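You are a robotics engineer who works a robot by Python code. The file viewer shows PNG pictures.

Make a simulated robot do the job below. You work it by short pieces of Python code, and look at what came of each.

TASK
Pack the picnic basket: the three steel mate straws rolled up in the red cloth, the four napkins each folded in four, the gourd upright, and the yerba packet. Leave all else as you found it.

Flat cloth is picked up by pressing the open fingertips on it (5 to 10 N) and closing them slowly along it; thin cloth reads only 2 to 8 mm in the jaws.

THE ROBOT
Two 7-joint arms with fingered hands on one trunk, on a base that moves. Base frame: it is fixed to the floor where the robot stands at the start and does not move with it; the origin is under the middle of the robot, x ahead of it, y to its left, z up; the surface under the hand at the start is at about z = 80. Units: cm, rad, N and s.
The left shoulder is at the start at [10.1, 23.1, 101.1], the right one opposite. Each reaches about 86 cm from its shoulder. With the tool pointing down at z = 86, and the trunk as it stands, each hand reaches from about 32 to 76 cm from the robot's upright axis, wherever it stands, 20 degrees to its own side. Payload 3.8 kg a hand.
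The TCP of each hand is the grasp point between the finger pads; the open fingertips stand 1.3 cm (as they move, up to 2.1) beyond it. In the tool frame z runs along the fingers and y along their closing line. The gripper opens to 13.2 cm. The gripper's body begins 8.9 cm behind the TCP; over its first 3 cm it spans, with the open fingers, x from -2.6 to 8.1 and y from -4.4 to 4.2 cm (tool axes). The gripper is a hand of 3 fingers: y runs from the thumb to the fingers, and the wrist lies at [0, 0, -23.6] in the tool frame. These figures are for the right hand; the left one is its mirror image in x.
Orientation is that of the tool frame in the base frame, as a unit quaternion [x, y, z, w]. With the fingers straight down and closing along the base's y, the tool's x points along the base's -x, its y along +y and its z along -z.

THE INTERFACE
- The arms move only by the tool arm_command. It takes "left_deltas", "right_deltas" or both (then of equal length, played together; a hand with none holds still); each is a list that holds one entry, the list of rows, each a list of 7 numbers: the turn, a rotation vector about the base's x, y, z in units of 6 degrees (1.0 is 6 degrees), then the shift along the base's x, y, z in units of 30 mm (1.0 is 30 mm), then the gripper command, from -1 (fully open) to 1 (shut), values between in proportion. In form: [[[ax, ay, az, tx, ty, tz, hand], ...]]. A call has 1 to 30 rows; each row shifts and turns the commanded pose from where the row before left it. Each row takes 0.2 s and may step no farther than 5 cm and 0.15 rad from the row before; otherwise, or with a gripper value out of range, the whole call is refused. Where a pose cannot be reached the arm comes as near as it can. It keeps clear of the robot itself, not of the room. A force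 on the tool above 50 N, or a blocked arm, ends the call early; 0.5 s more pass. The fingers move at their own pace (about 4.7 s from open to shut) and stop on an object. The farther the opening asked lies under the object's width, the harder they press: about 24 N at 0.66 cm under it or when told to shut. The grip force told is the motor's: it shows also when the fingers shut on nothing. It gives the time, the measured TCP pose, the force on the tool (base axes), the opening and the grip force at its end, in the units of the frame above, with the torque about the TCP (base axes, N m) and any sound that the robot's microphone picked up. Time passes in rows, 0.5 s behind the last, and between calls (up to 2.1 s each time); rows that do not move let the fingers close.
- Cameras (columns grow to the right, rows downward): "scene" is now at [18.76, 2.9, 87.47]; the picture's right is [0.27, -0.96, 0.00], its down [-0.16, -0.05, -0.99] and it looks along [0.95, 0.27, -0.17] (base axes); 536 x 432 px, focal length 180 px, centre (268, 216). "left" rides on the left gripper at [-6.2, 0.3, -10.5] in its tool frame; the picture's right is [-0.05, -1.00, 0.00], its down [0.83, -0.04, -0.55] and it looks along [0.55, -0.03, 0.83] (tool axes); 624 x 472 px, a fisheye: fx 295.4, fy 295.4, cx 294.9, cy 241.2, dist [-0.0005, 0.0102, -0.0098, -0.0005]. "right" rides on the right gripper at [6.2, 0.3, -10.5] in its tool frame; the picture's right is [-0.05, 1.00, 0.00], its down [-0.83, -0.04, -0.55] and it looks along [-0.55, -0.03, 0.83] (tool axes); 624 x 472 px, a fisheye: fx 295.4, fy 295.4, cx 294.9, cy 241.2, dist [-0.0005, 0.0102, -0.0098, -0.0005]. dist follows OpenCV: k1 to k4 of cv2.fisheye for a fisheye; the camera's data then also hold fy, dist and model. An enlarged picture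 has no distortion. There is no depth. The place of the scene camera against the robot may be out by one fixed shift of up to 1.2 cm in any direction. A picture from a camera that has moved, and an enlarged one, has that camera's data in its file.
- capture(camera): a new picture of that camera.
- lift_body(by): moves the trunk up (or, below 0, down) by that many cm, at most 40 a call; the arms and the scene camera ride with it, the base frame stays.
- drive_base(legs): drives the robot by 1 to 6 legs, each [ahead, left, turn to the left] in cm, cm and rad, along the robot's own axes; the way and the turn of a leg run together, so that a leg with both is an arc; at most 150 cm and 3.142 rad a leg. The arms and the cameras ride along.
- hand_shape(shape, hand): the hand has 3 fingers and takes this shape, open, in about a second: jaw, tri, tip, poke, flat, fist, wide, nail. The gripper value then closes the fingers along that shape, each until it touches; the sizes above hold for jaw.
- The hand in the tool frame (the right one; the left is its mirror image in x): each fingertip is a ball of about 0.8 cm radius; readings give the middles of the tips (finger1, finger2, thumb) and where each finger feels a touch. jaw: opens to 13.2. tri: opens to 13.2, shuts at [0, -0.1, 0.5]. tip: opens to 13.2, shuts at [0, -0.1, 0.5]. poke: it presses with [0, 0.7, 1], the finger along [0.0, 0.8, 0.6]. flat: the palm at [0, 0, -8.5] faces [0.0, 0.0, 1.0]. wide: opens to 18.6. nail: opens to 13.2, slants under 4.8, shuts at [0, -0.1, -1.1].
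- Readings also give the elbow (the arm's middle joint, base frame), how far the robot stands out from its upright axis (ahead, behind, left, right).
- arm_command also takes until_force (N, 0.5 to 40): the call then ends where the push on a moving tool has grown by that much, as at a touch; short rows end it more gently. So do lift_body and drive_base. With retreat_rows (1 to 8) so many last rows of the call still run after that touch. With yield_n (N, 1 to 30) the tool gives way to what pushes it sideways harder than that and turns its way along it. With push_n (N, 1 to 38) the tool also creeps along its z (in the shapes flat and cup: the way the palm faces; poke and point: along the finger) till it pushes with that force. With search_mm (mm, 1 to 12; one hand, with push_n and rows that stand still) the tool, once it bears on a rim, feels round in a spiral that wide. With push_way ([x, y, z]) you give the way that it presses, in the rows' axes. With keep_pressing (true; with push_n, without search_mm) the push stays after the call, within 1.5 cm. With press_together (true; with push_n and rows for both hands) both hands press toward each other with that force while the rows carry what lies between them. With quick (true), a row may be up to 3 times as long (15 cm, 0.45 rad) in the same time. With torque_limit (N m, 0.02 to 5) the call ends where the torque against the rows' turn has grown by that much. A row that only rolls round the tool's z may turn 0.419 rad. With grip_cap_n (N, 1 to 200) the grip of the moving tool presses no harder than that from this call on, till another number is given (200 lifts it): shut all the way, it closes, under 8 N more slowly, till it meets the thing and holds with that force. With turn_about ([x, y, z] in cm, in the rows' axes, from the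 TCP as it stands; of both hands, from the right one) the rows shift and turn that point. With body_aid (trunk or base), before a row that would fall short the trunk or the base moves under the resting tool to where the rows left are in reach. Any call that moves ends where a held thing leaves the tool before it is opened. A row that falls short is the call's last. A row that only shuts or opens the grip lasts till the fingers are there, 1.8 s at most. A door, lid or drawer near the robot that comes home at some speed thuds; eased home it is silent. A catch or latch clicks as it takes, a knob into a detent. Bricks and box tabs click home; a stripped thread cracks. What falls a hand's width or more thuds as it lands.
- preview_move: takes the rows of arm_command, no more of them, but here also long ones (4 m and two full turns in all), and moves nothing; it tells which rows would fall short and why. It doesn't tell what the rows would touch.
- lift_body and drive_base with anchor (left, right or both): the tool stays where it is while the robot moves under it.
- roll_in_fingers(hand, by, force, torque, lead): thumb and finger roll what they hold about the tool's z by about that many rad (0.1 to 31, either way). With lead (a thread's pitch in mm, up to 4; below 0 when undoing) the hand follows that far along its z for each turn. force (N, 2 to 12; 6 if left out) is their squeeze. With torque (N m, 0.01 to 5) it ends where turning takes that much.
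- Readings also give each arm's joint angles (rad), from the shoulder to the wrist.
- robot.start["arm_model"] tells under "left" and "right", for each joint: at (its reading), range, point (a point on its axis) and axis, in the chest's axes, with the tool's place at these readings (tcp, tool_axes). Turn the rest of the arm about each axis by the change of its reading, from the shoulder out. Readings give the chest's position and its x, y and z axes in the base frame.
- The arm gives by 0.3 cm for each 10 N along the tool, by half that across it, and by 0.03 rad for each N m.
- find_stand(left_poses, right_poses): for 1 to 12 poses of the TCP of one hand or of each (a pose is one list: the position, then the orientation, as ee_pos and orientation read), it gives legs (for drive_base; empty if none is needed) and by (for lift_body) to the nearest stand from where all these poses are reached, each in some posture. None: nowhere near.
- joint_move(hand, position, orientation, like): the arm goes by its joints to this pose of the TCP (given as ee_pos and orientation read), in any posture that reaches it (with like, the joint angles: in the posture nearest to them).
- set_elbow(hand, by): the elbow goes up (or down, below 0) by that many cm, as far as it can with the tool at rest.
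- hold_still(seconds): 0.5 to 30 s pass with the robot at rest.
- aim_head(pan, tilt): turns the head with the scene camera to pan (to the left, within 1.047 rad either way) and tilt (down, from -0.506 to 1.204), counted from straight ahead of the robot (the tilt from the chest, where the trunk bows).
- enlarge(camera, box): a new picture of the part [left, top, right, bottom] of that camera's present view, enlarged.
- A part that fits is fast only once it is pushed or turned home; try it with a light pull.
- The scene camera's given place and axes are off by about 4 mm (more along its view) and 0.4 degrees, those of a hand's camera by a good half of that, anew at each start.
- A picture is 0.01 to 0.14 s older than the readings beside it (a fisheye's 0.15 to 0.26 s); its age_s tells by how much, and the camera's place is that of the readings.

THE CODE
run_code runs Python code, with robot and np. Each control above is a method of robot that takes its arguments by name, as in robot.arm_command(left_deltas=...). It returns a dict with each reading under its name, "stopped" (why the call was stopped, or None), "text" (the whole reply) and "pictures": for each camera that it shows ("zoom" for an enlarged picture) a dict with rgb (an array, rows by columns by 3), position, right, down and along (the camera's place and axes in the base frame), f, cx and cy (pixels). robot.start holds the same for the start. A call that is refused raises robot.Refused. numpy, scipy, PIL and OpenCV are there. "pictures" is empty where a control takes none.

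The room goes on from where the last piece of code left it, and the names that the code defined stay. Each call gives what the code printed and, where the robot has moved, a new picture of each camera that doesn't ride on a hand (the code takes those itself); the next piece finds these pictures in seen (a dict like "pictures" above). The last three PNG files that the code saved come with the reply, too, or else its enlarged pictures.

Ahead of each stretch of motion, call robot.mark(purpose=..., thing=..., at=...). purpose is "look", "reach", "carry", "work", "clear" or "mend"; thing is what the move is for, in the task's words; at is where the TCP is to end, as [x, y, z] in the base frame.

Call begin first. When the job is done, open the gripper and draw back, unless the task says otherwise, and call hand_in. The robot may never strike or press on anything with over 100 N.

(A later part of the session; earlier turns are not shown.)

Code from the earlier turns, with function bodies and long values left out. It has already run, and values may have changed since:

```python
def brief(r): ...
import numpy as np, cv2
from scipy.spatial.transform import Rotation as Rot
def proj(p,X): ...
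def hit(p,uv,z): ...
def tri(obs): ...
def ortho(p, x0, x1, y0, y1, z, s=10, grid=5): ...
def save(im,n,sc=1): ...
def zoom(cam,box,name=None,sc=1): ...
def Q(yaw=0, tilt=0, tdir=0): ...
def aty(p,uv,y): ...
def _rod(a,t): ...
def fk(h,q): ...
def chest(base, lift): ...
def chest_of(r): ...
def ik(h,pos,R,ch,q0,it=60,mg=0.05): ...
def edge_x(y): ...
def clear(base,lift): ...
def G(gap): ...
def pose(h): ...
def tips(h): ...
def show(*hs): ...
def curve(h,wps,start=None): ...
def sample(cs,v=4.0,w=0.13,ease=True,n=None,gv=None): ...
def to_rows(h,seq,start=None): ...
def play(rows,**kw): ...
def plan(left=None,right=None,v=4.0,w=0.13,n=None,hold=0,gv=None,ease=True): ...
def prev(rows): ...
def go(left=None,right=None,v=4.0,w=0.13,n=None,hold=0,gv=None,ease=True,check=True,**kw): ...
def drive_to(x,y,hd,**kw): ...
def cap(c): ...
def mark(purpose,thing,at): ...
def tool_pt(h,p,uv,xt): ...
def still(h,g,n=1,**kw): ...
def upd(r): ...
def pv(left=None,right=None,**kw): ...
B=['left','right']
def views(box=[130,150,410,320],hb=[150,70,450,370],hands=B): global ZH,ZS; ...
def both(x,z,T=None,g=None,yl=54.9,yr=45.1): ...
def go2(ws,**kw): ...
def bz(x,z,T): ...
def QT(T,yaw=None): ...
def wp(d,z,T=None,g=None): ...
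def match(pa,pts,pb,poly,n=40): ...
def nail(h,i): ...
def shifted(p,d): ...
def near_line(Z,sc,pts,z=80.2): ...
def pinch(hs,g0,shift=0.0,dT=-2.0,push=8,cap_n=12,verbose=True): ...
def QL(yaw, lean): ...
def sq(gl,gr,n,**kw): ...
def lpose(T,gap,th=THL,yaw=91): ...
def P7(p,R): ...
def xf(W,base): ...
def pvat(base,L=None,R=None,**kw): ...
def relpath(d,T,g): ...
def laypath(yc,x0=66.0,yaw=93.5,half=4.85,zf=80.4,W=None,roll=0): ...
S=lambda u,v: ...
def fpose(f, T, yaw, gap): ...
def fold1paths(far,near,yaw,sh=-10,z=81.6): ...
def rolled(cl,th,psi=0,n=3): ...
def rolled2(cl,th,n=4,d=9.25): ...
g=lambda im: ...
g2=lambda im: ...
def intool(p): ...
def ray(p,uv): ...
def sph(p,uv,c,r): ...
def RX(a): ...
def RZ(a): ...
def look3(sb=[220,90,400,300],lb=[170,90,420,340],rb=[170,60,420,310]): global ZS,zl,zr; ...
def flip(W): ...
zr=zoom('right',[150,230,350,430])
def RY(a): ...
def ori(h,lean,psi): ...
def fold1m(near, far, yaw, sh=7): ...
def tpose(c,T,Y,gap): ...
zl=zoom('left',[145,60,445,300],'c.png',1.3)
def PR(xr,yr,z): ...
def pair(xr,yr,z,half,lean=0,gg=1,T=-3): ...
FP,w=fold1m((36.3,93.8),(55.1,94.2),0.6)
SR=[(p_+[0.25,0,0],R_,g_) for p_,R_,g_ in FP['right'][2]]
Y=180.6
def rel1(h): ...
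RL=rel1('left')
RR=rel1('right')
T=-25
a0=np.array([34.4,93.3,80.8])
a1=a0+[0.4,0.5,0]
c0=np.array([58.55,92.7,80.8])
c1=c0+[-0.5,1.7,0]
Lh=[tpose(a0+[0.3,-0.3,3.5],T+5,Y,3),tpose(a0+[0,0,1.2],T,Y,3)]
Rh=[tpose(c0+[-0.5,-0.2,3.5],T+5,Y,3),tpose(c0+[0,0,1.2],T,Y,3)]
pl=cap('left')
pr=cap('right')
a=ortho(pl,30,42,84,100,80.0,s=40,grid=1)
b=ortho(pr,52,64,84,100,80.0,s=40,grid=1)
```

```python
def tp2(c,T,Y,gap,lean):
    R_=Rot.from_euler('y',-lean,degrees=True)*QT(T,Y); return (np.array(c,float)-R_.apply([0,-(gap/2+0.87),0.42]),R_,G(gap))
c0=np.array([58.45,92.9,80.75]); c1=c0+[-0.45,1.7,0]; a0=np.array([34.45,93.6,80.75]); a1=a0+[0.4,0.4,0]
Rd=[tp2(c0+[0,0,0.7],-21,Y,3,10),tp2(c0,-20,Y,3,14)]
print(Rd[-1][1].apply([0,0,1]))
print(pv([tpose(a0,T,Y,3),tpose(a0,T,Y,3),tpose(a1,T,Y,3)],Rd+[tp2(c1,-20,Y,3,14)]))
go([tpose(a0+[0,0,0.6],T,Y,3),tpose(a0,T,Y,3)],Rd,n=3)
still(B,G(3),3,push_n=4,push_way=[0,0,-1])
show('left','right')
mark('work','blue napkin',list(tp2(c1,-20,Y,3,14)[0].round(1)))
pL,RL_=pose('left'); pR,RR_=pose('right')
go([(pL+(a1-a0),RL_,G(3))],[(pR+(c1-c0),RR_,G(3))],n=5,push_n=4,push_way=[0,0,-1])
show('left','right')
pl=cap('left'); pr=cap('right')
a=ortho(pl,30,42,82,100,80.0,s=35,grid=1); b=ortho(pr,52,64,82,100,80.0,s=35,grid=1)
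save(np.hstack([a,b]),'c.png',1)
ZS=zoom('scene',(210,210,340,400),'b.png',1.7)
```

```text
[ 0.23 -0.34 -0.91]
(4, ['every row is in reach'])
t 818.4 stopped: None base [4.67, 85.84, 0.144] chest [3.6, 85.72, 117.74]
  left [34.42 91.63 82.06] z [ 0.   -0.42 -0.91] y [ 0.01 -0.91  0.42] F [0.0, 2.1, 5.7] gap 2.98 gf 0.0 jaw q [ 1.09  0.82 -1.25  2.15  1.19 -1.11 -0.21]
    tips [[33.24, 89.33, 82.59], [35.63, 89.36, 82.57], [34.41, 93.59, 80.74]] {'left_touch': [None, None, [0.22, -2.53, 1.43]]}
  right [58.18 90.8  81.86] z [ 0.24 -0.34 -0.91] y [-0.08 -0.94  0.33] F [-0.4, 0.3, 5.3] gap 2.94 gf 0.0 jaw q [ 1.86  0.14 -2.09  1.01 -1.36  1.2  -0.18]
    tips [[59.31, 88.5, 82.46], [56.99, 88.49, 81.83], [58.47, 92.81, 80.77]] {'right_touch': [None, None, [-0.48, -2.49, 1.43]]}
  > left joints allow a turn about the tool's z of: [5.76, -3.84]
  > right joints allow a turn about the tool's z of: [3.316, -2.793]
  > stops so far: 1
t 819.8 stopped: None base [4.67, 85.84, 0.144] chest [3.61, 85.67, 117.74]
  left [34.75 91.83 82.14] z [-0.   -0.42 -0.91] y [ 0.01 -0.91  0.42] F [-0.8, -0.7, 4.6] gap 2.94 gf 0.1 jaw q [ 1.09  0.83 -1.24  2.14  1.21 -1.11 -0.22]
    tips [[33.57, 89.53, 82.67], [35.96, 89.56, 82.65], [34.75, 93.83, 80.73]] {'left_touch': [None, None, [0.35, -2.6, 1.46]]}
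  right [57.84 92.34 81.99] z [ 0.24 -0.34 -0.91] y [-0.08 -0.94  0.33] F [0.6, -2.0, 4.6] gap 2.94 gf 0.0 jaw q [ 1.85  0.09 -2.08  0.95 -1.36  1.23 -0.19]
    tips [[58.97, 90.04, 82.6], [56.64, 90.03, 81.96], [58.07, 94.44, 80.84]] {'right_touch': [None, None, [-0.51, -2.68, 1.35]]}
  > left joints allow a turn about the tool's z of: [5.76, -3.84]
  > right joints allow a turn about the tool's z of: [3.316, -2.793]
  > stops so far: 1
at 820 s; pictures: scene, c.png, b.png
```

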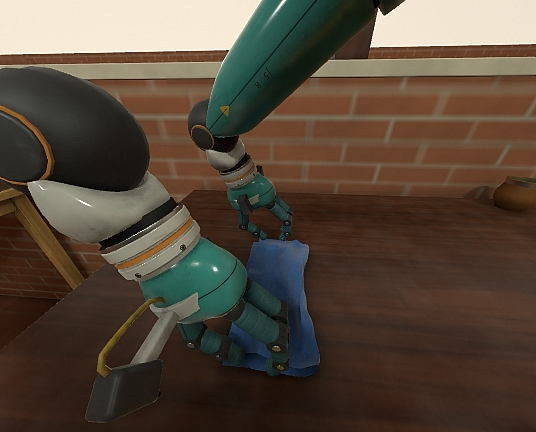

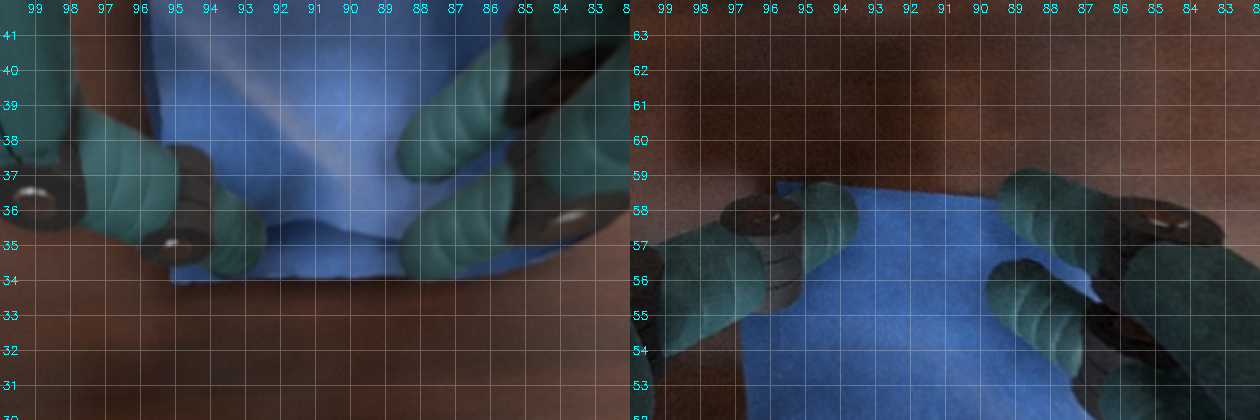

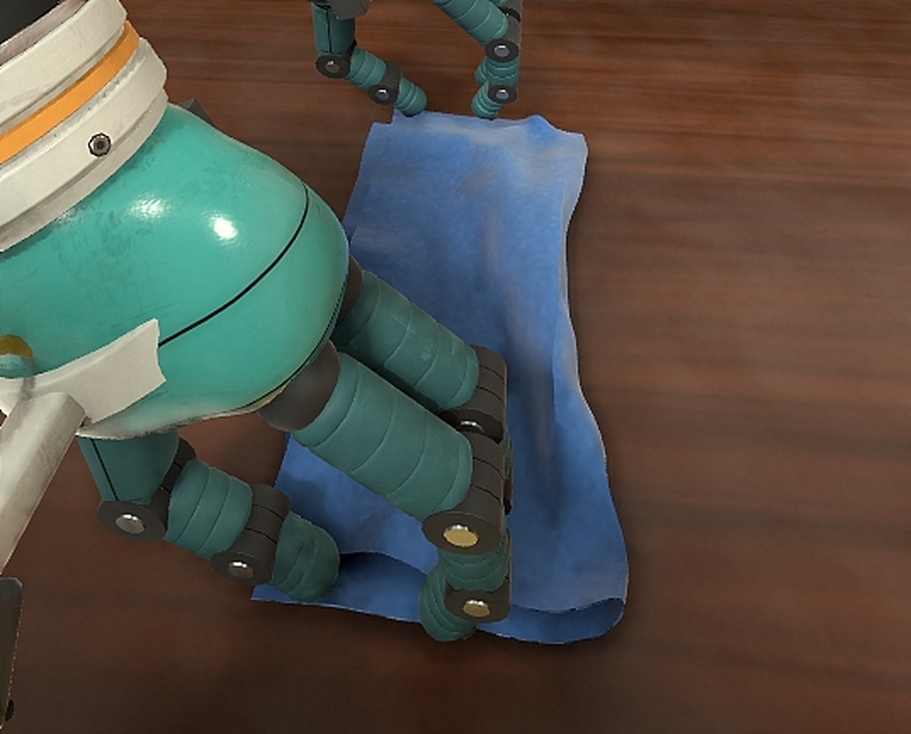

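```python
pL,RL_=pose('left'); pR,RR_=pose('right')
g2f=4.8
Lh=[(pL+[0,0,3],RL_,G(3)),(np.array([40,97,89]),QT(-8,135),G(4)),(np.array([46.8,96,88]),QT(0,91),G(g2f))]
Rh=[(pR+[0,0,3],RR_,G(3)),(np.array([53,85,89]),QT(-8,135),G(4)),(np.array([47,84,88]),QT(0,91),G(g2f))]
print(pv(Lh,Rh))
mark('reach','blue napkin',[46.8,94.5,81.7])
go(Lh,Rh,v=3.5)
show('left','right')
pl=cap('left'); pr=cap('right')
a=ortho(pl,30,62,80,100,80.2,s=28,grid=2); b=ortho(pr,30,62,80,100,80.2,s=28,grid=2)
save(np.hstack([a,b]),'c.png',1)
ZS=zoom('scene',(190,210,370,400),'b.png',1.7)
```

```text
(15, ['every row is in reach'])
t 823.4 stopped: None base [4.67, 85.84, 0.144] chest [3.63, 85.71, 117.76]
  left [46.92 96.13 87.86] z [-0. -0. -1.] y [-1.   -0.01  0.  ] F [0.4, -0.3, 0.2] gap 4.77 gf 0.1 jaw q [ 1.5   0.66 -1.34  1.71  1.45 -1.46 -1.92]
    tips [[43.72, 97.27, 87.38], [43.69, 94.87, 87.38], [50.21, 96.1, 87.48]] {}
  right [46.89 84.02 87.75] z [ 0.01  0.01 -1.  ] y [-1.   -0.01 -0.01] F [-0.4, 0.1, 0.1] gap 4.68 gf 0.0 jaw q [ 2.12  0.66 -2.18  1.85 -1.22  0.76  1.43]
    tips [[43.66, 82.76, 87.2], [43.65, 85.23, 87.23], [50.15, 84.06, 87.36]] {}
  > left joints allow a turn about the tool's z of: [1.047, -5.061]
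  > right joints allow a turn about the tool's z of: [2.094, -4.363]
  > stops so far: 1
at 823 s; pictures: scene, c.png, b.png
```

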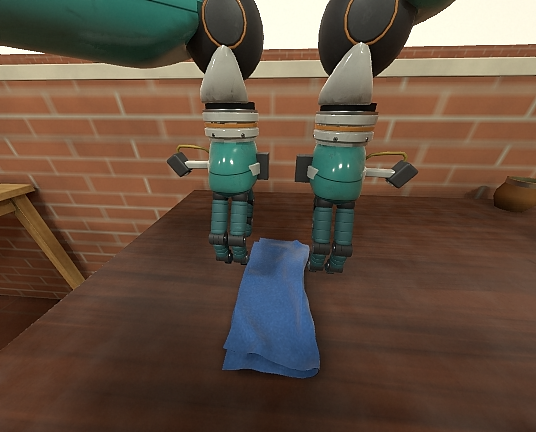

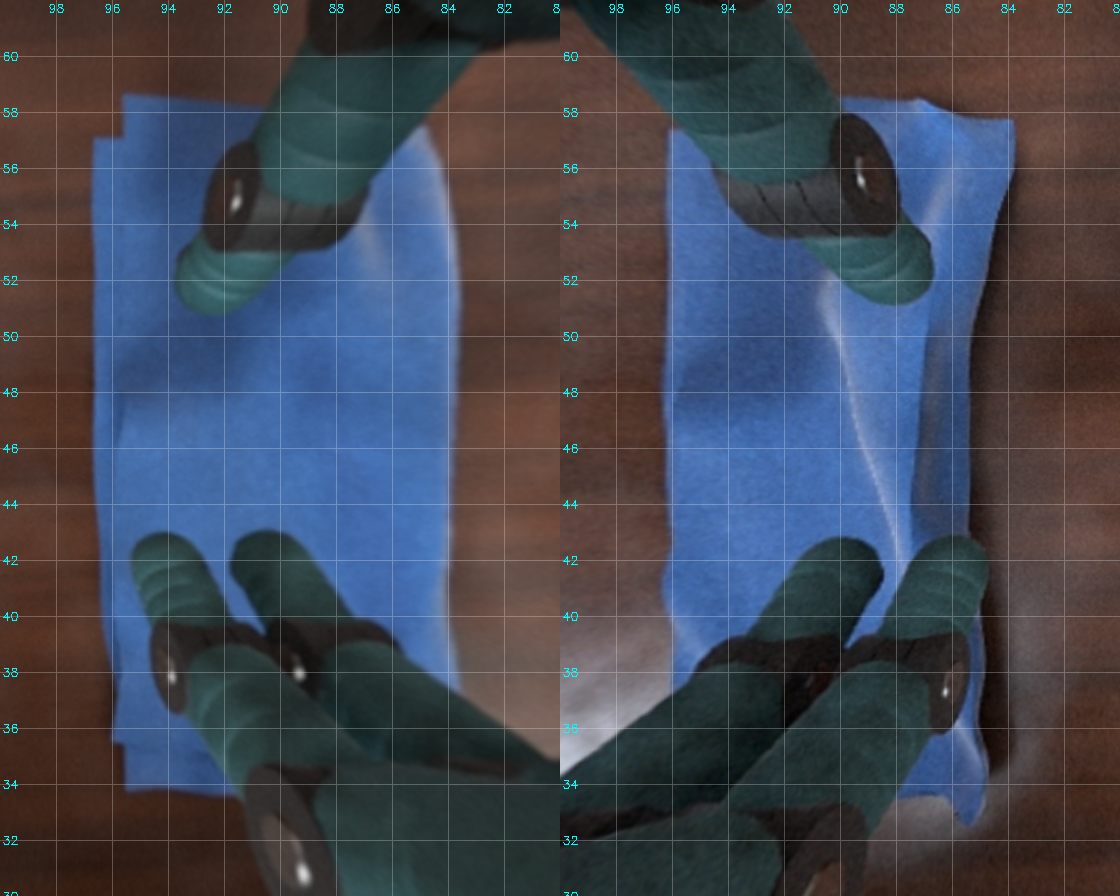

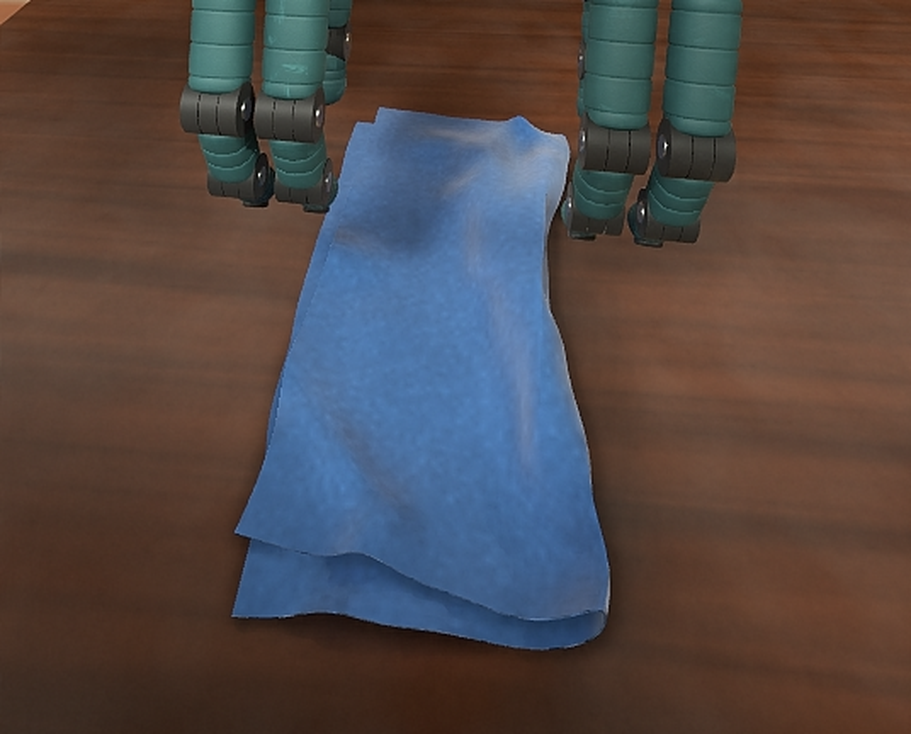

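```python
Y2=90.8
mark('reach','blue napkin',[46.6,94.4,81.7])
go([(np.array([46.6,95.5,83.6]),QT(-0.6,Y2),G(g2f)),(np.array([46.6,94.4,81.7]),QT(-0.6,Y2),G(g2f))],
   [(np.array([46.6,86.1,83.6]),QT(-0.6,Y2),G(g2f)),(np.array([46.6,85.1,81.7]),QT(-0.6,Y2),G(g2f))],v=1.4)
show('left','right')
pl=cap('left'); pr=cap('right')
a=ortho(pl,36,57,84,100,80.2,s=35,grid=2); b=ortho(pr,36,57,80,96,80.2,s=35,grid=2)
save(np.hstack([a,b]),'c.png',1)
ZS=zoom('scene',(190,210,370,400),'b.png',1.7)
```

```text
t 825.3 stopped: None base [4.67, 85.84, 0.144] chest [3.62, 85.72, 117.77]
  left [46.61 94.44 81.77] z [-0.01 -0.   -1.  ] y [-1.   -0.01  0.01] F [0.3, -0.4, 0.4] gap 4.77 gf 0.1 jaw q [ 1.43  0.56 -1.4   1.62  1.36 -1.39 -1.92]
    tips [[43.4, 95.57, 81.32], [43.38, 93.17, 81.31], [49.9, 94.42, 81.36]] {}
  right [46.52 85.19 81.74] z [-0.01  0.   -1.  ] y [-1.   -0.02  0.01] F [-0.4, 0.2, 0.1] gap 4.68 gf 0.1 jaw q [ 2.    0.55 -2.2   1.75 -1.27  0.69  1.46]
    tips [[43.28, 83.92, 81.26], [43.26, 86.39, 81.27], [49.77, 85.24, 81.29]] {}
  > left joints allow a turn about the tool's z of: [1.047, -5.236]
  > right joints allow a turn about the tool's z of: [1.92, -4.538]
  > stops so far: 1
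at 825 s; pictures: scene, c.png, b.png
```

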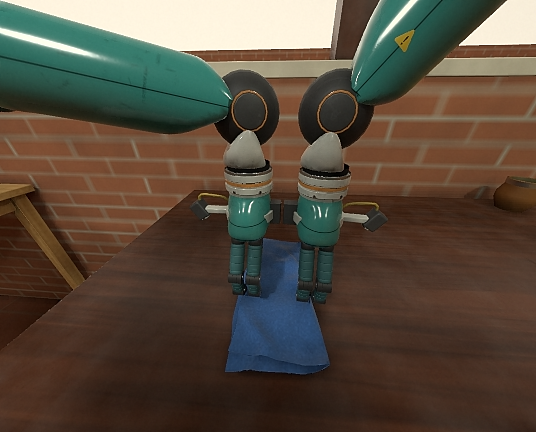

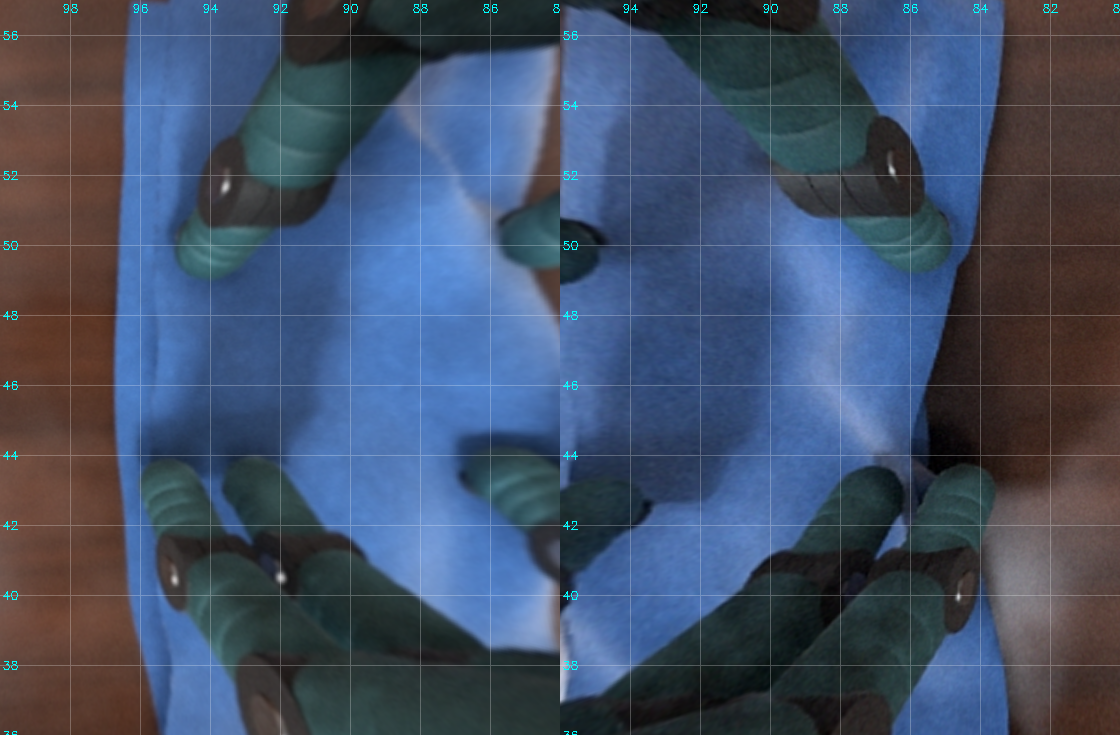

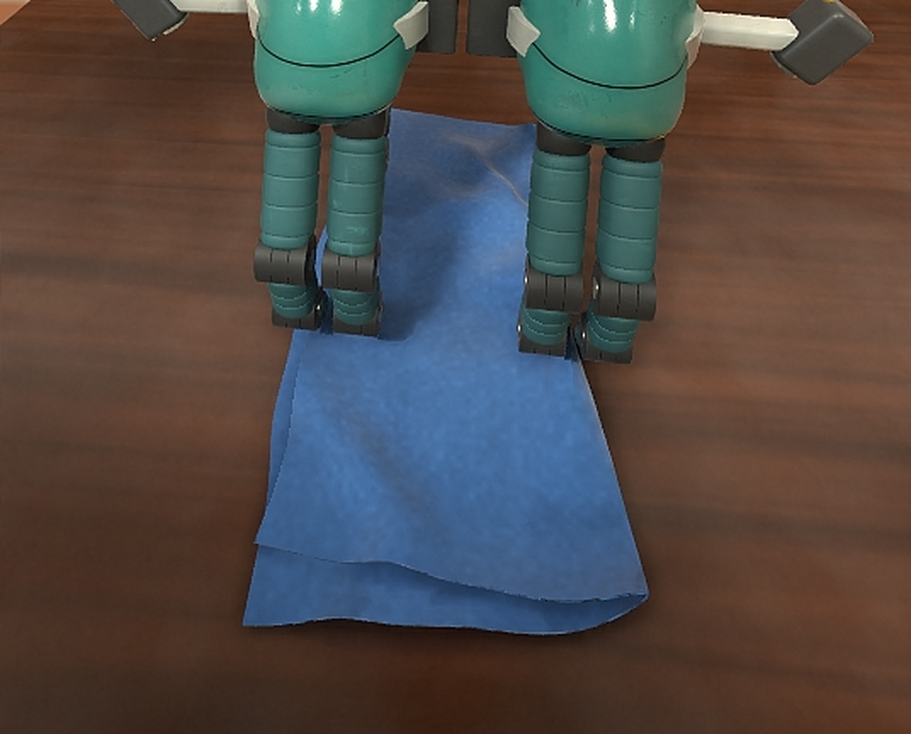

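```python
mark('work','blue napkin',[46.6,94.4,81.0])
pinch(B,g2f,shift=0,dT=-3,push=9)
show('left','right')
pl=cap('left'); pr=cap('right')
a=ortho(pl,32,60,84,100,80.2,s=30,grid=2); b=ortho(pr,32,60,80,96,80.2,s=30,grid=2)
save(np.hstack([a,b]),'c.png',1)
look3((190,210,370,400),(170,90,420,340),(170,90,420,340))
```

```text
press {'left': (11.9, -0.45, 4.84), 'right': (11.9, 0.06, 4.74)}
t 829.0 stopped: None base [4.67, 85.84, 0.144] chest [3.51, 85.68, 117.77]
  left [46.61 94.33 80.97] z [-0.06 -0.   -1.  ] y [-1.   -0.02  0.06] F [0.1, -0.6, 8.9] gap 1.08 gf 11.7 jaw q [ 1.42  0.54 -1.39  1.54  1.4  -1.4  -1.97]
    tips [[45.67, 95.46, 80.69], [45.61, 93.15, 80.72], [47.42, 94.34, 80.9]] {}
  right [46.5  85.24 80.96] z [-0.06 -0.   -1.  ] y [-1.   -0.02  0.07] F [-2.2, 0.3, 9.6] gap 1.02 gf 12.1 jaw q [ 1.94  0.55 -2.17  1.69 -1.21  0.74  1.36]
    tips [[46.19, 84.0, 80.82], [45.33, 86.4, 80.73], [47.07, 85.24, 80.87]] {}
  > left joints allow a turn about the tool's z of: [1.047, -5.236]
  > right joints allow a turn about the tool's z of: [2.094, -4.363]
  > stops so far: 1
at 829 s; pictures: scene, c.png, a.png, b.png
```

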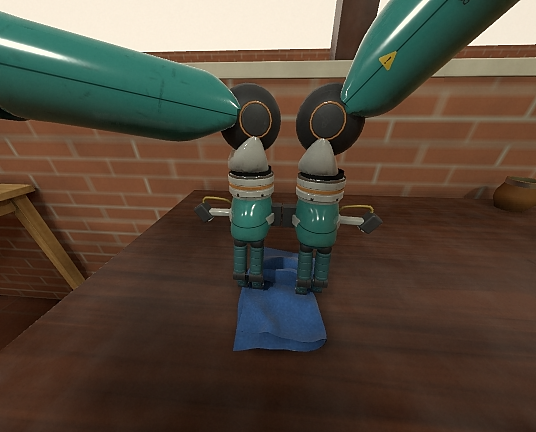

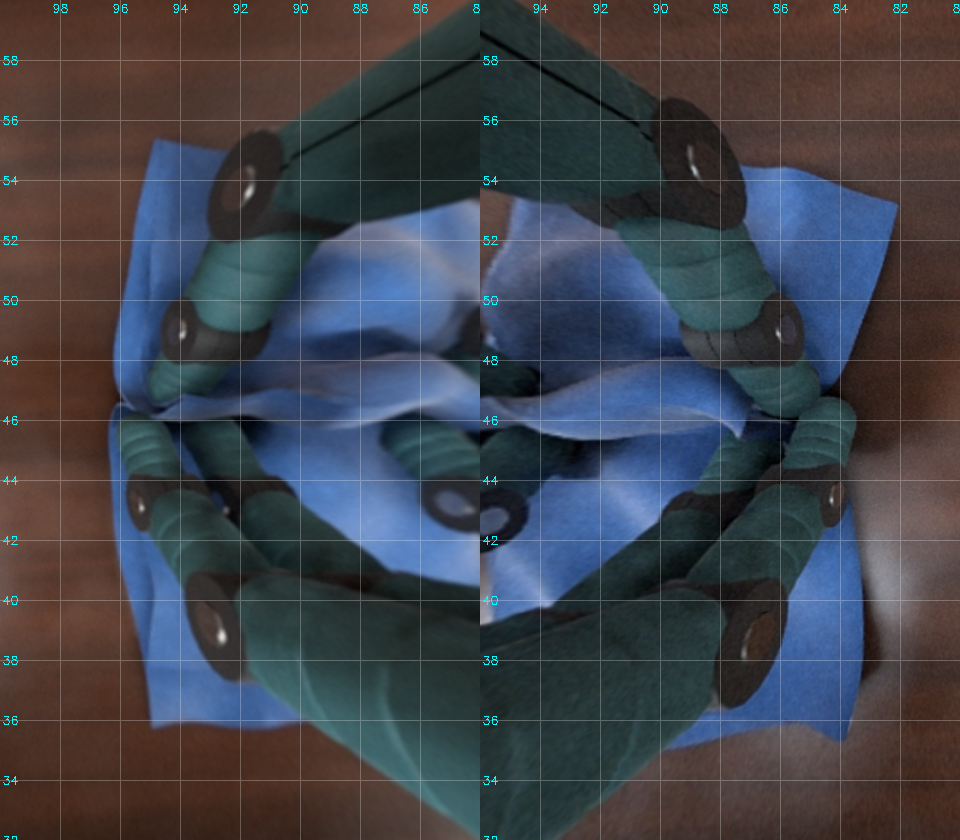

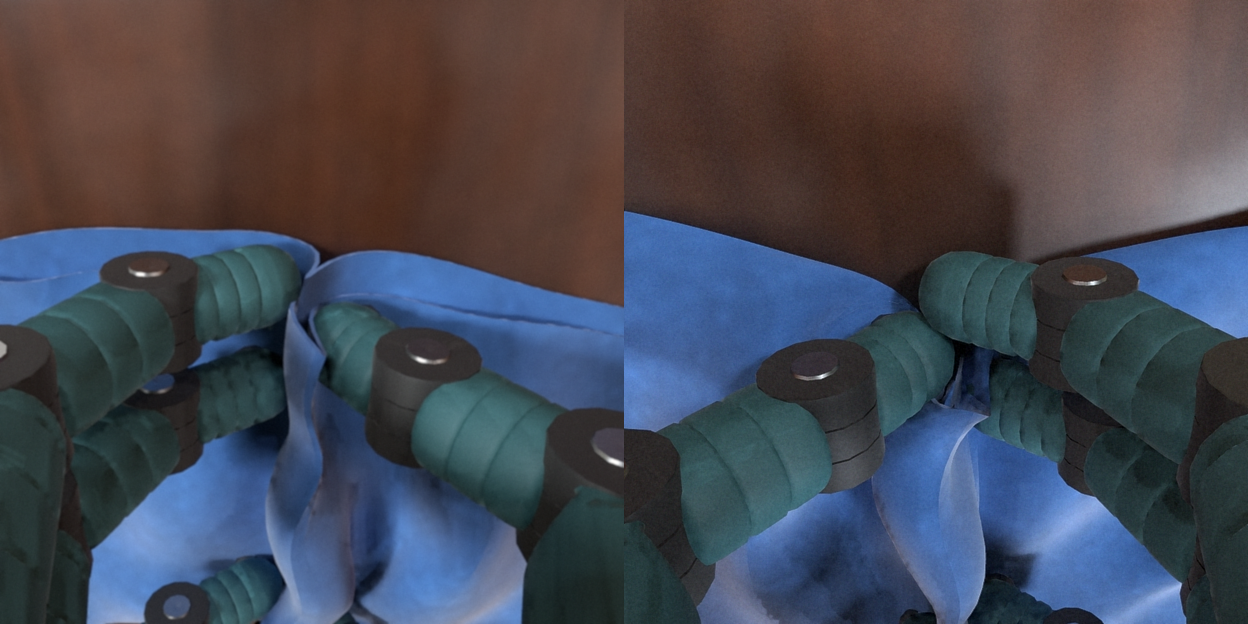

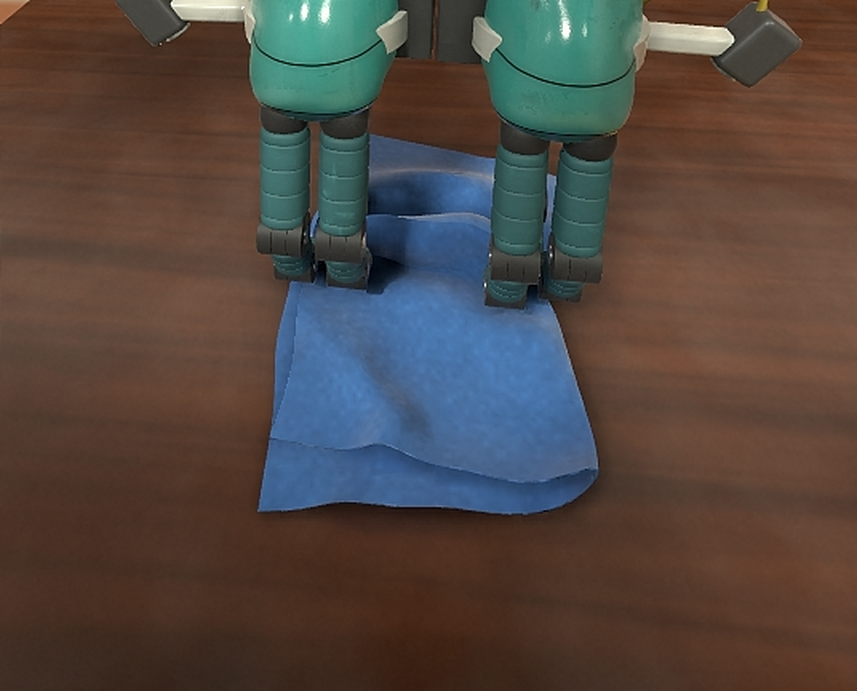

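```python
pL=pose('left')[0]; pR=pose('right')[0]; c=(pL+pR)/2
def pr2(c,T,yaw,half):
    a=np.radians(yaw-90); w_=np.array([-np.sin(a),np.cos(a),0]); c=np.array(c,float)
    return (c+w_*half,QT(T,yaw),1),(c-w_*half,QT(T,yaw),1)
ws=[pr2([c[0],c[1],84],-2,91,4.6),pr2([c[0]+0.5,c[1],89],-1,92,4.62),pr2([c[0]+2,c[1],95],0,95,4.63)]
mark('carry','blue napkin',list(ws[-1][0][0].round(1)))
go2(ws,v=1.8)
show('left','right')
look3((215,170,345,310),(170,60,420,310),(170,60,420,310))
```

```text
t 831.4 stopped: None base [4.67, 85.84, 0.144] chest [3.64, 85.71, 117.78]
  left [48.12 94.47 94.71] z [-0.  0. -1.] y [-1.   -0.09  0.  ] F [0.3, -1.2, -0.4] gap 0.87 gf 12.0 jaw q [ 1.6   0.63 -1.24  1.66  1.55 -1.58 -1.85]
    tips [[47.15, 95.63, 94.35], [47.3, 93.21, 94.29], [49.04, 94.56, 94.48]] {}
  right [49.05 85.1  94.67] z [-0.  0. -1.] y [-1.   -0.09  0.  ] F [-0.3, 1.0, -0.1] gap 0.15 gf 11.9 jaw q [ 2.16  0.73 -2.05  1.77 -1.09  0.96  1.22]
    tips [[48.94, 83.87, 94.36], [48.13, 86.21, 94.19], [49.56, 85.13, 94.48]] {}
  > left joints allow a turn about the tool's z of: [1.047, -4.887]
  > right joints allow a turn about the tool's z of: [2.269, -4.363]
  > stops so far: 1
at 832 s; pictures: scene, a.png, b.png
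```

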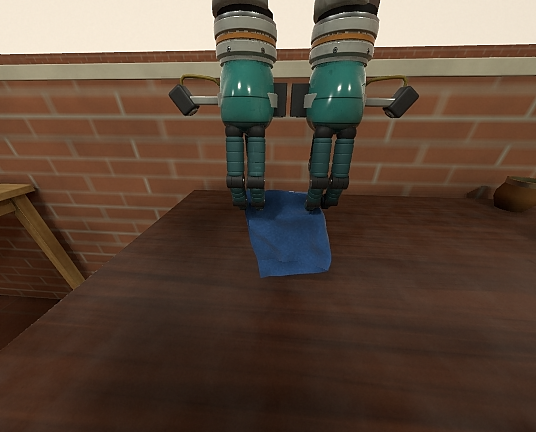

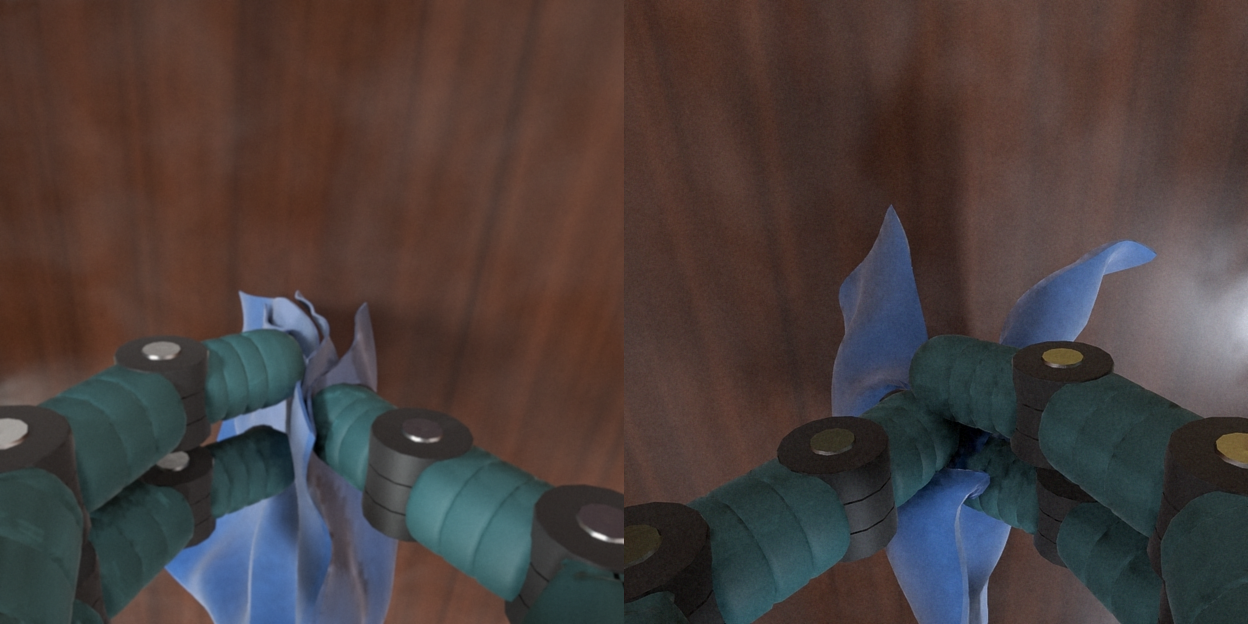

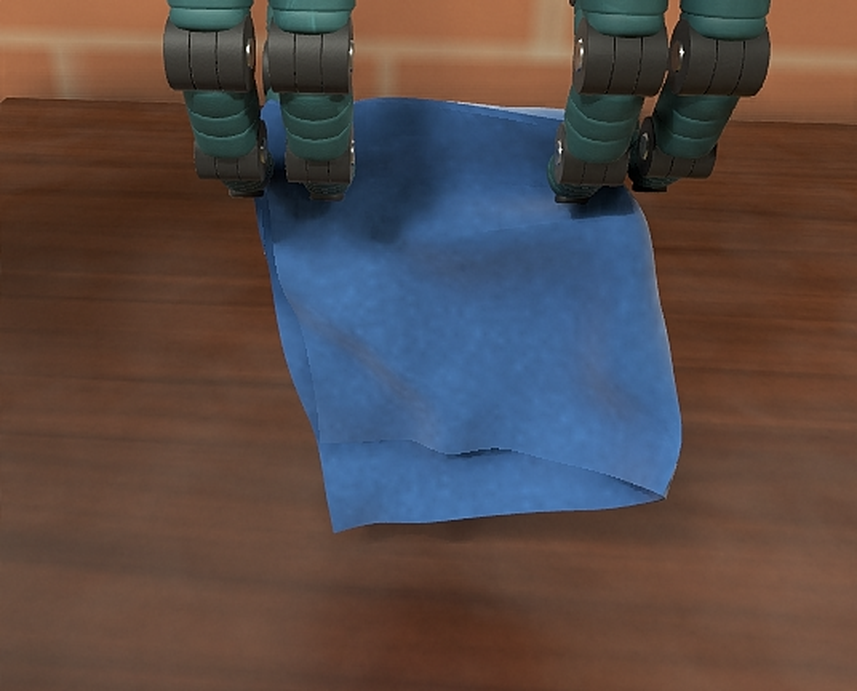

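```python
def pr3(c,T,yaw,half,roll):
    a=np.radians(yaw-90); u_=np.array([np.cos(a),np.sin(a),0]); w_=np.array([-np.sin(a),np.cos(a),0]); c=np.array(c,float)
    return (c+w_*half,Rot.from_rotvec(u_*np.radians(-roll))*QT(T,yaw),1),(c-w_*half,Rot.from_rotvec(u_*np.radians(roll))*QT(T,yaw),1)
pL=pose('left')[0]; pR=pose('right')[0]; c=(pL+pR)/2
t=pr3(c+[0.5,0,2.5],0,96,4.3,2)
print(t[0][1].apply([0,0,1]),t[1][1].apply([0,0,1]))
go2([t],n=3)
show('left','right')
look3((215,150,345,290),(170,60,420,310),(230,130,360,260))
```

```text
[ 0.   -0.03 -1.  ] [-0.    0.03 -1.  ]
t 833.1 stopped: None base [4.67, 85.84, 0.144] chest [3.65, 85.73, 117.77]
  left [48.68 94.09 97.17] z [ 0.01 -0.03 -1.  ] y [-0.99 -0.1  -0.  ] F [0.0, -0.3, -0.1] gap 0.78 gf 11.6 jaw q [ 1.64  0.65 -1.22  1.65  1.59 -1.58 -1.85]
    tips [[47.66, 95.19, 96.76], [47.88, 92.81, 96.78], [49.46, 94.19, 96.94]] {}
  right [49.45 85.47 97.13] z [-0.    0.03 -1.  ] y [-1.  -0.1  0. ] F [-0.3, 0.0, -0.5] gap 0.15 gf 11.3 jaw q [ 2.19  0.77 -2.01  1.76 -1.06  1.    1.18]
    tips [[49.35, 84.24, 96.79], [48.52, 86.58, 96.67], [49.96, 85.51, 96.94]] {}
  > left joints allow a turn about the tool's z of: [1.047, -4.887]
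  > right joints allow a turn about the tool's z of: [2.269, -4.189]
  > stops so far: 1
at 833 s; pictures: scene, a.png, b.png
```

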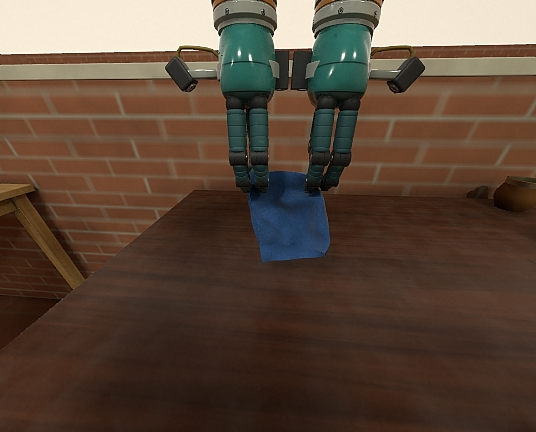

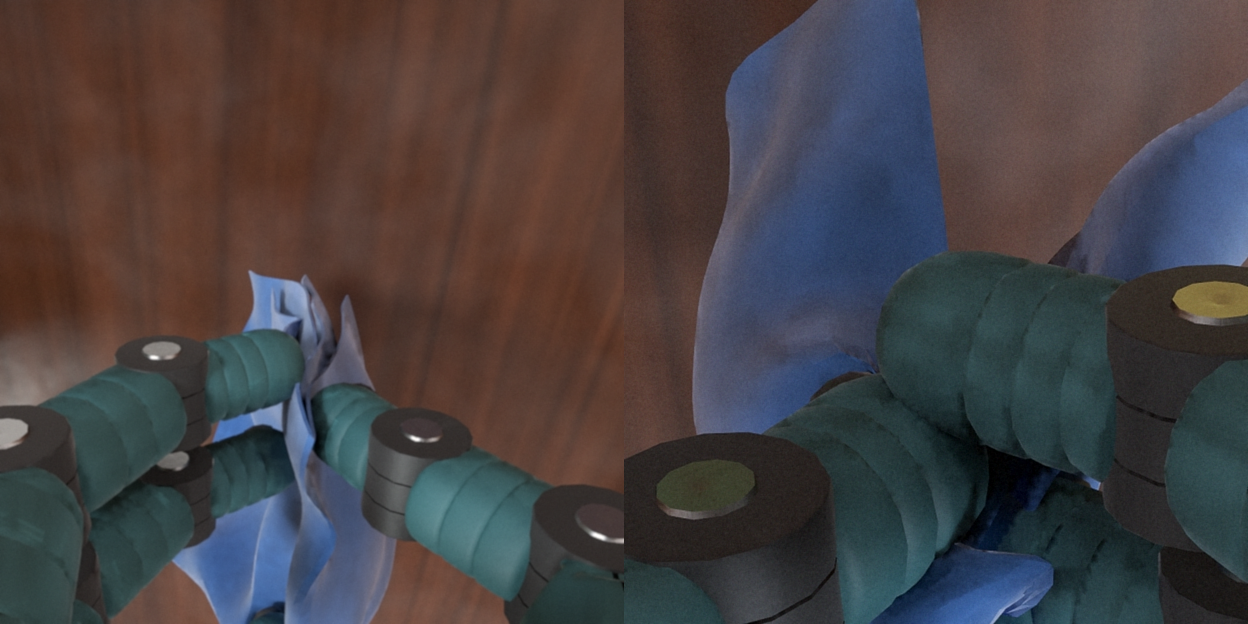

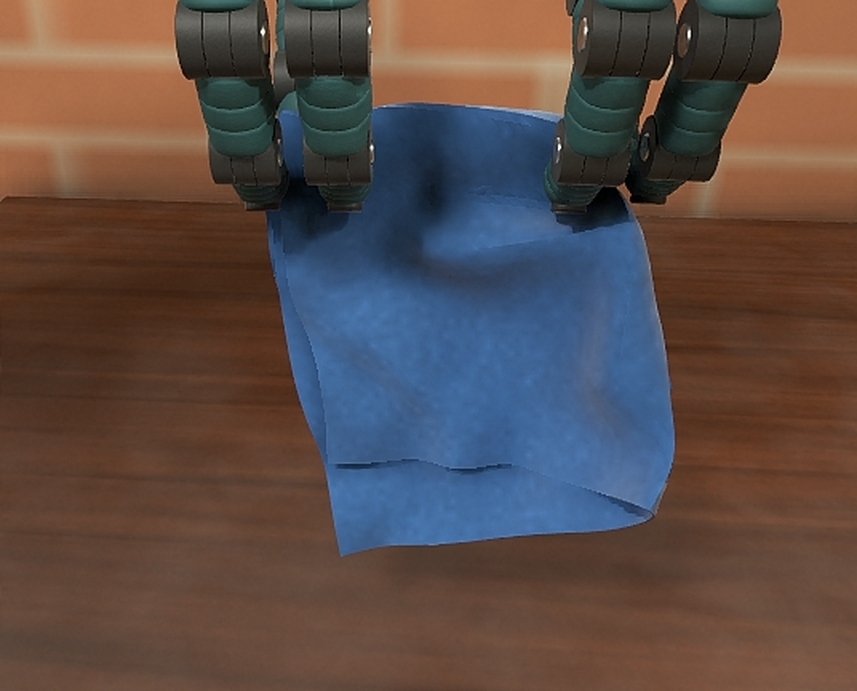

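```python
W=[(-7,21.5,0),(-5,17.3,2),(-2.5,13.5,12),(-4,11.7,19),(-6.5,9.6,21),(-9.7,6.6,19),(-12,4.0,16)]
def lay3(yc,x0,W,yaw=93.5,half=4.32,roll=2,zf=80.4):
    a=np.radians(yaw-90); u_=np.array([np.cos(a),np.sin(a),0])
    ws=[pr3(np.array([x0,yc,zf+h])+u_*d,T,yaw,half,roll) for d,h,T in W]
    return [w_[0] for w_ in ws],[w_[1] for w_ in ws]
L,R=lay3(5.2,67.7,W); BB=(6,5,0.04)
print(pvat(BB,L,R,v=3))
mark('carry','blue napkin',list(L[0][0].round(1)))
go(xf(L[:1],BB),xf(R[:1],BB),v=2.5)
show('left','right')
```

```text
(13, ['every row is in reach'])
t 835.2 stopped: None base [4.67, 85.84, 0.144] chest [3.65, 85.71, 117.75]
  left [ 58.35  95.55 101.94] z [ 0.   -0.04 -1.  ] y [-0.99 -0.16  0.  ] F [0.2, -0.2, -0.1] gap 0.62 gf 12.4 jaw q [ 1.75  0.51 -1.19  1.12  1.62 -1.66 -2.15]
    tips [[57.31, 96.59, 101.51], [57.79, 94.23, 101.57], [59.23, 95.74, 101.71]] {}
  right [ 59.83  87.03 101.94] z [-0.    0.04 -1.  ] y [-0.99 -0.16 -0.  ] F [-0.4, 0.0, 0.2] gap 0.15 gf 12.1 jaw q [ 2.11  0.65 -1.92  1.22 -0.93  1.25  0.78]
    tips [[59.81, 85.81, 101.58], [58.83, 88.08, 101.5], [60.34, 87.1, 101.75]] {}
  > left joints allow a turn about the tool's z of: [0.873, -5.061]
  > right joints allow a turn about the tool's z of: [2.618, -3.84]
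  > stops so far: 1
at 835 s; pictures: scene
```

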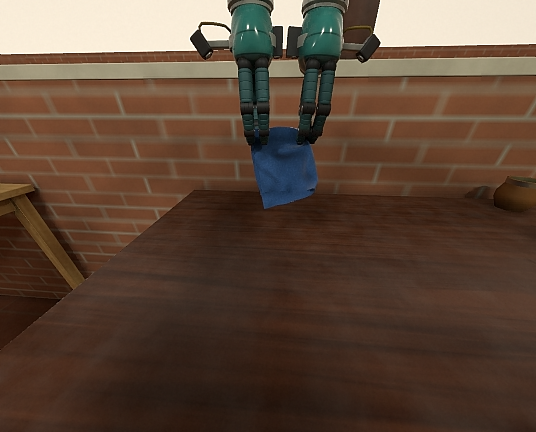

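```python
drive_to(*BB)
show('left','right')
look3((200,100,400,320),(100,40,500,440),(100,40,500,440))
```

```text
t 843.4 stopped: None base [6.29, 6.46, 0.041] chest [5.05, 6.32, 117.75]
  left [ 60.47  10.52 101.9 ] z [-0.   -0.04 -1.  ] y [-1.   -0.06  0.  ] F [0.2, -0.1, 0.0] gap 0.62 gf 12.1 jaw q [ 1.75  0.51 -1.19  1.12  1.62 -1.66 -2.15]
    tips [[59.54, 11.66, 101.47], [59.77, 9.26, 101.52], [61.37, 10.62, 101.68]] {}
  right [ 61.05   1.86 101.89] z [ 0.    0.04 -1.  ] y [-1.   -0.06 -0.  ] F [-0.5, 0.2, -0.2] gap 0.15 gf 11.9 jaw q [ 2.11  0.65 -1.92  1.23 -0.93  1.25  0.78]
    tips [[60.91, 0.64, 101.53], [60.16, 3.01, 101.45], [61.56, 1.88, 101.7]] {}
  > stops so far: 1
at 844 s; pictures: scene, a.png, b.png
```

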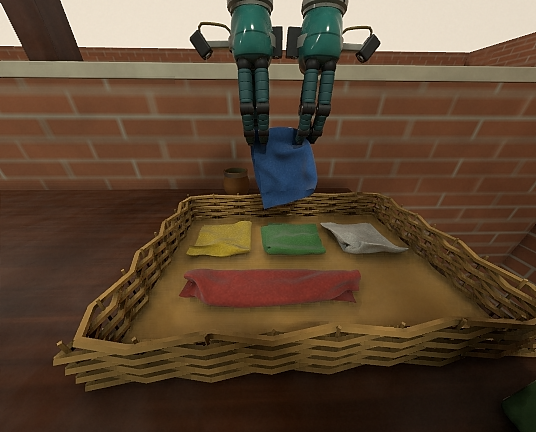

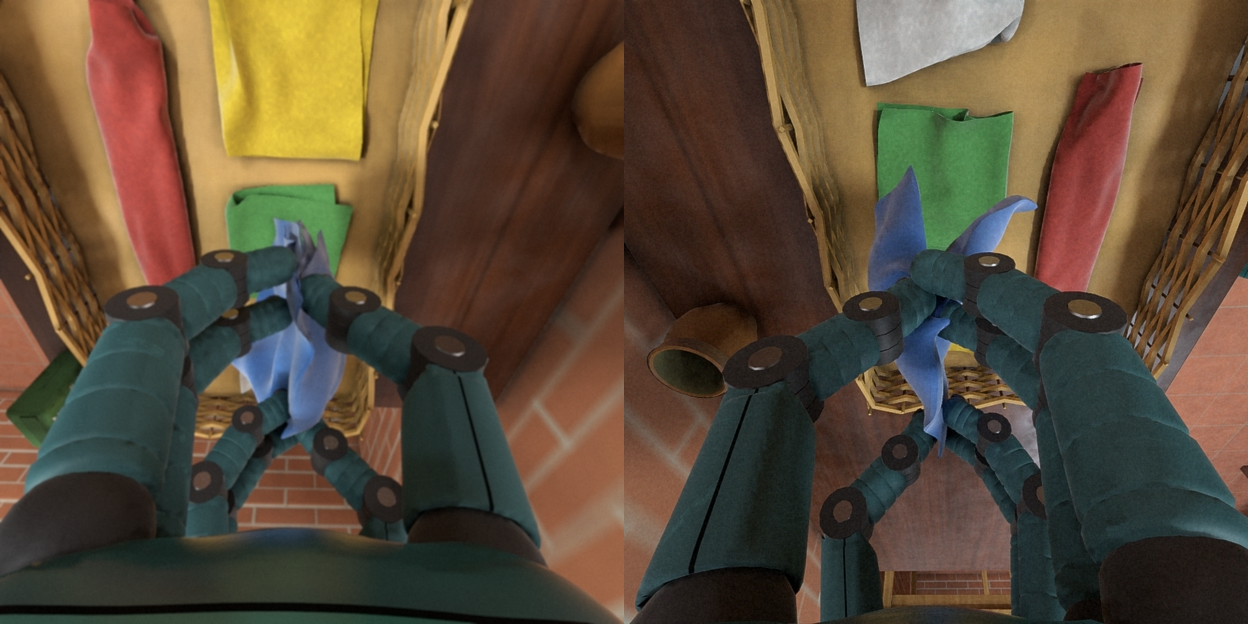

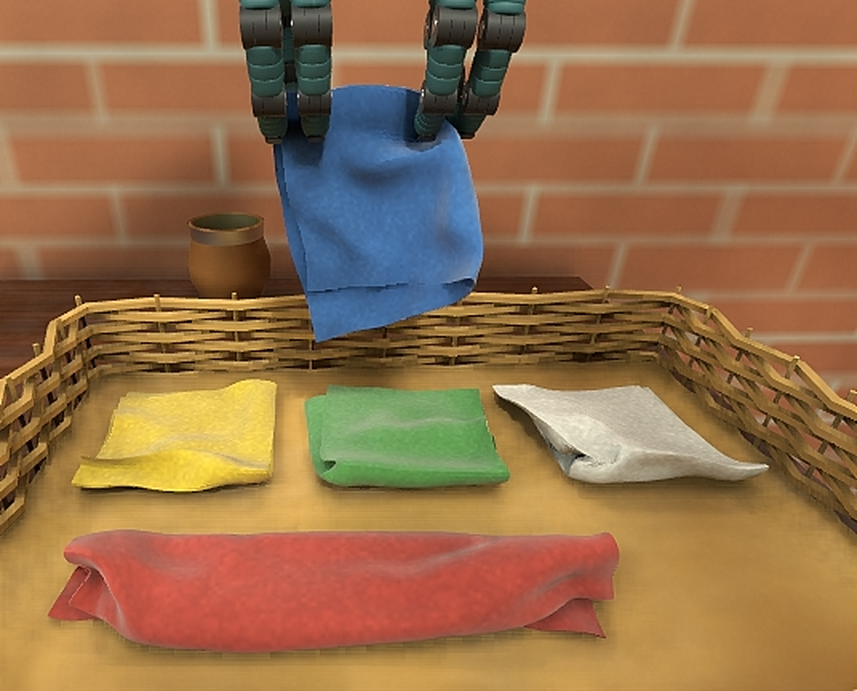

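```python
print(zr['rgb'].shape,zl['rgb'].shape)
print('near right',tri([(zr,(1036-624,207)),(ZS,(472/1.6,290/1.6))]))
print('far right',tri([(zr,(911-624,167)),(ZS,(483/1.6,245/1.6))]))
print('near inner left',tri([(zl,(274,220)),(ZS,(316/1.6,341/1.6))]), tri([(zl,(295,222)),(ZS,(316/1.6,341/1.6))]))
for n,uv in dict(g1=(320,487),g2=(508,482),g3=(480,388),g4=(325,387),g5=(305,398)).items(): print(n,hit(ZS,np.array(uv)/1.6,80.8).round(1))
for n,uv in dict(g1=(1014-624,111),g2=(878-624,104)).items(): print(n,hit(zr,uv,81).round(1))
for n,uv in dict(g1=(228,195),g2=(334,184),g3=(352,207)).items(): print(n,hit(zl,uv,81).round(1))
```

```text
(624, 624, 3) (624, 624, 3)
near right (array([54.81,  0.58, 94.65]), array([0.27, 0.27]))
far right (array([61.81, -1.41, 94.93]), array([0.35, 0.35]))
near inner left (array([58.62,  9.24, 89.73]), array([0.04, 0.04])) (array([60.15,  9.19, 89.04]), array([0.12, 0.12]))
g1 [55.4  8.8 80.8]
g2 [56.4 -3.5 80.8]
g3 [68.3 -3.9 80.8]
g4 [68.   9.1 80.8]
g5 [66.2 10.7 80.8]
g1 [53.4 -3.6 81. ]
g2 [64.9 -4.  81. ]
g1 [53.5  8.2 81. ]
g2 [63.7 10.4 81. ]
g3 [65.8  8.5 81. ]
at 844 s; pictures: none, as the robot has not moved
```

```python
W1=[(-6,18.5,14),(-4.2,15.2,30),(-3.5,13.8,38)]
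L,R=lay3(5.0,67.5,W1)
print(pv(L,R))
go(L,R,v=2)
show('left','right')
look3((220,140,360,290),(130,60,430,360),(130,20,470,360))
```

```text
(7, ['every row is in reach'])
t 846.3 stopped: None base [6.29, 6.44, 0.041] chest [5.12, 6.25, 117.67]
  left [63.64  9.01 94.19] z [ 0.62  0.   -0.79] y [-0.79 -0.07 -0.62] F [-0.8, -2.1, 0.3] gap 0.59 gf 11.6 jaw q [ 1.62  0.59 -1.41  1.66  0.85 -1.32 -1.57]
    tips [[63.14, 10.16, 93.31], [63.36, 7.76, 93.43], [64.4, 9.07, 94.49]] {}
  right [64.27  0.42 94.24] z [ 0.61  0.07 -0.79] y [-0.79 -0.03 -0.61] F [0.6, 0.3, 0.6] gap 0.15 gf 12.0 jaw q [ 2.13  0.7  -2.17  1.8  -2.12  0.74  1.9 ]
    tips [[64.37, -0.78, 93.82], [63.81, 1.61, 93.44], [64.79, 0.43, 94.4]] {}
  > left joints allow a turn about the tool's z of: [1.92, -5.585]
  > right joints allow a turn about the tool's z of: [2.269, -5.236]
  > stops so far: 1
at 847 s; pictures: scene, a.png, b.png
```

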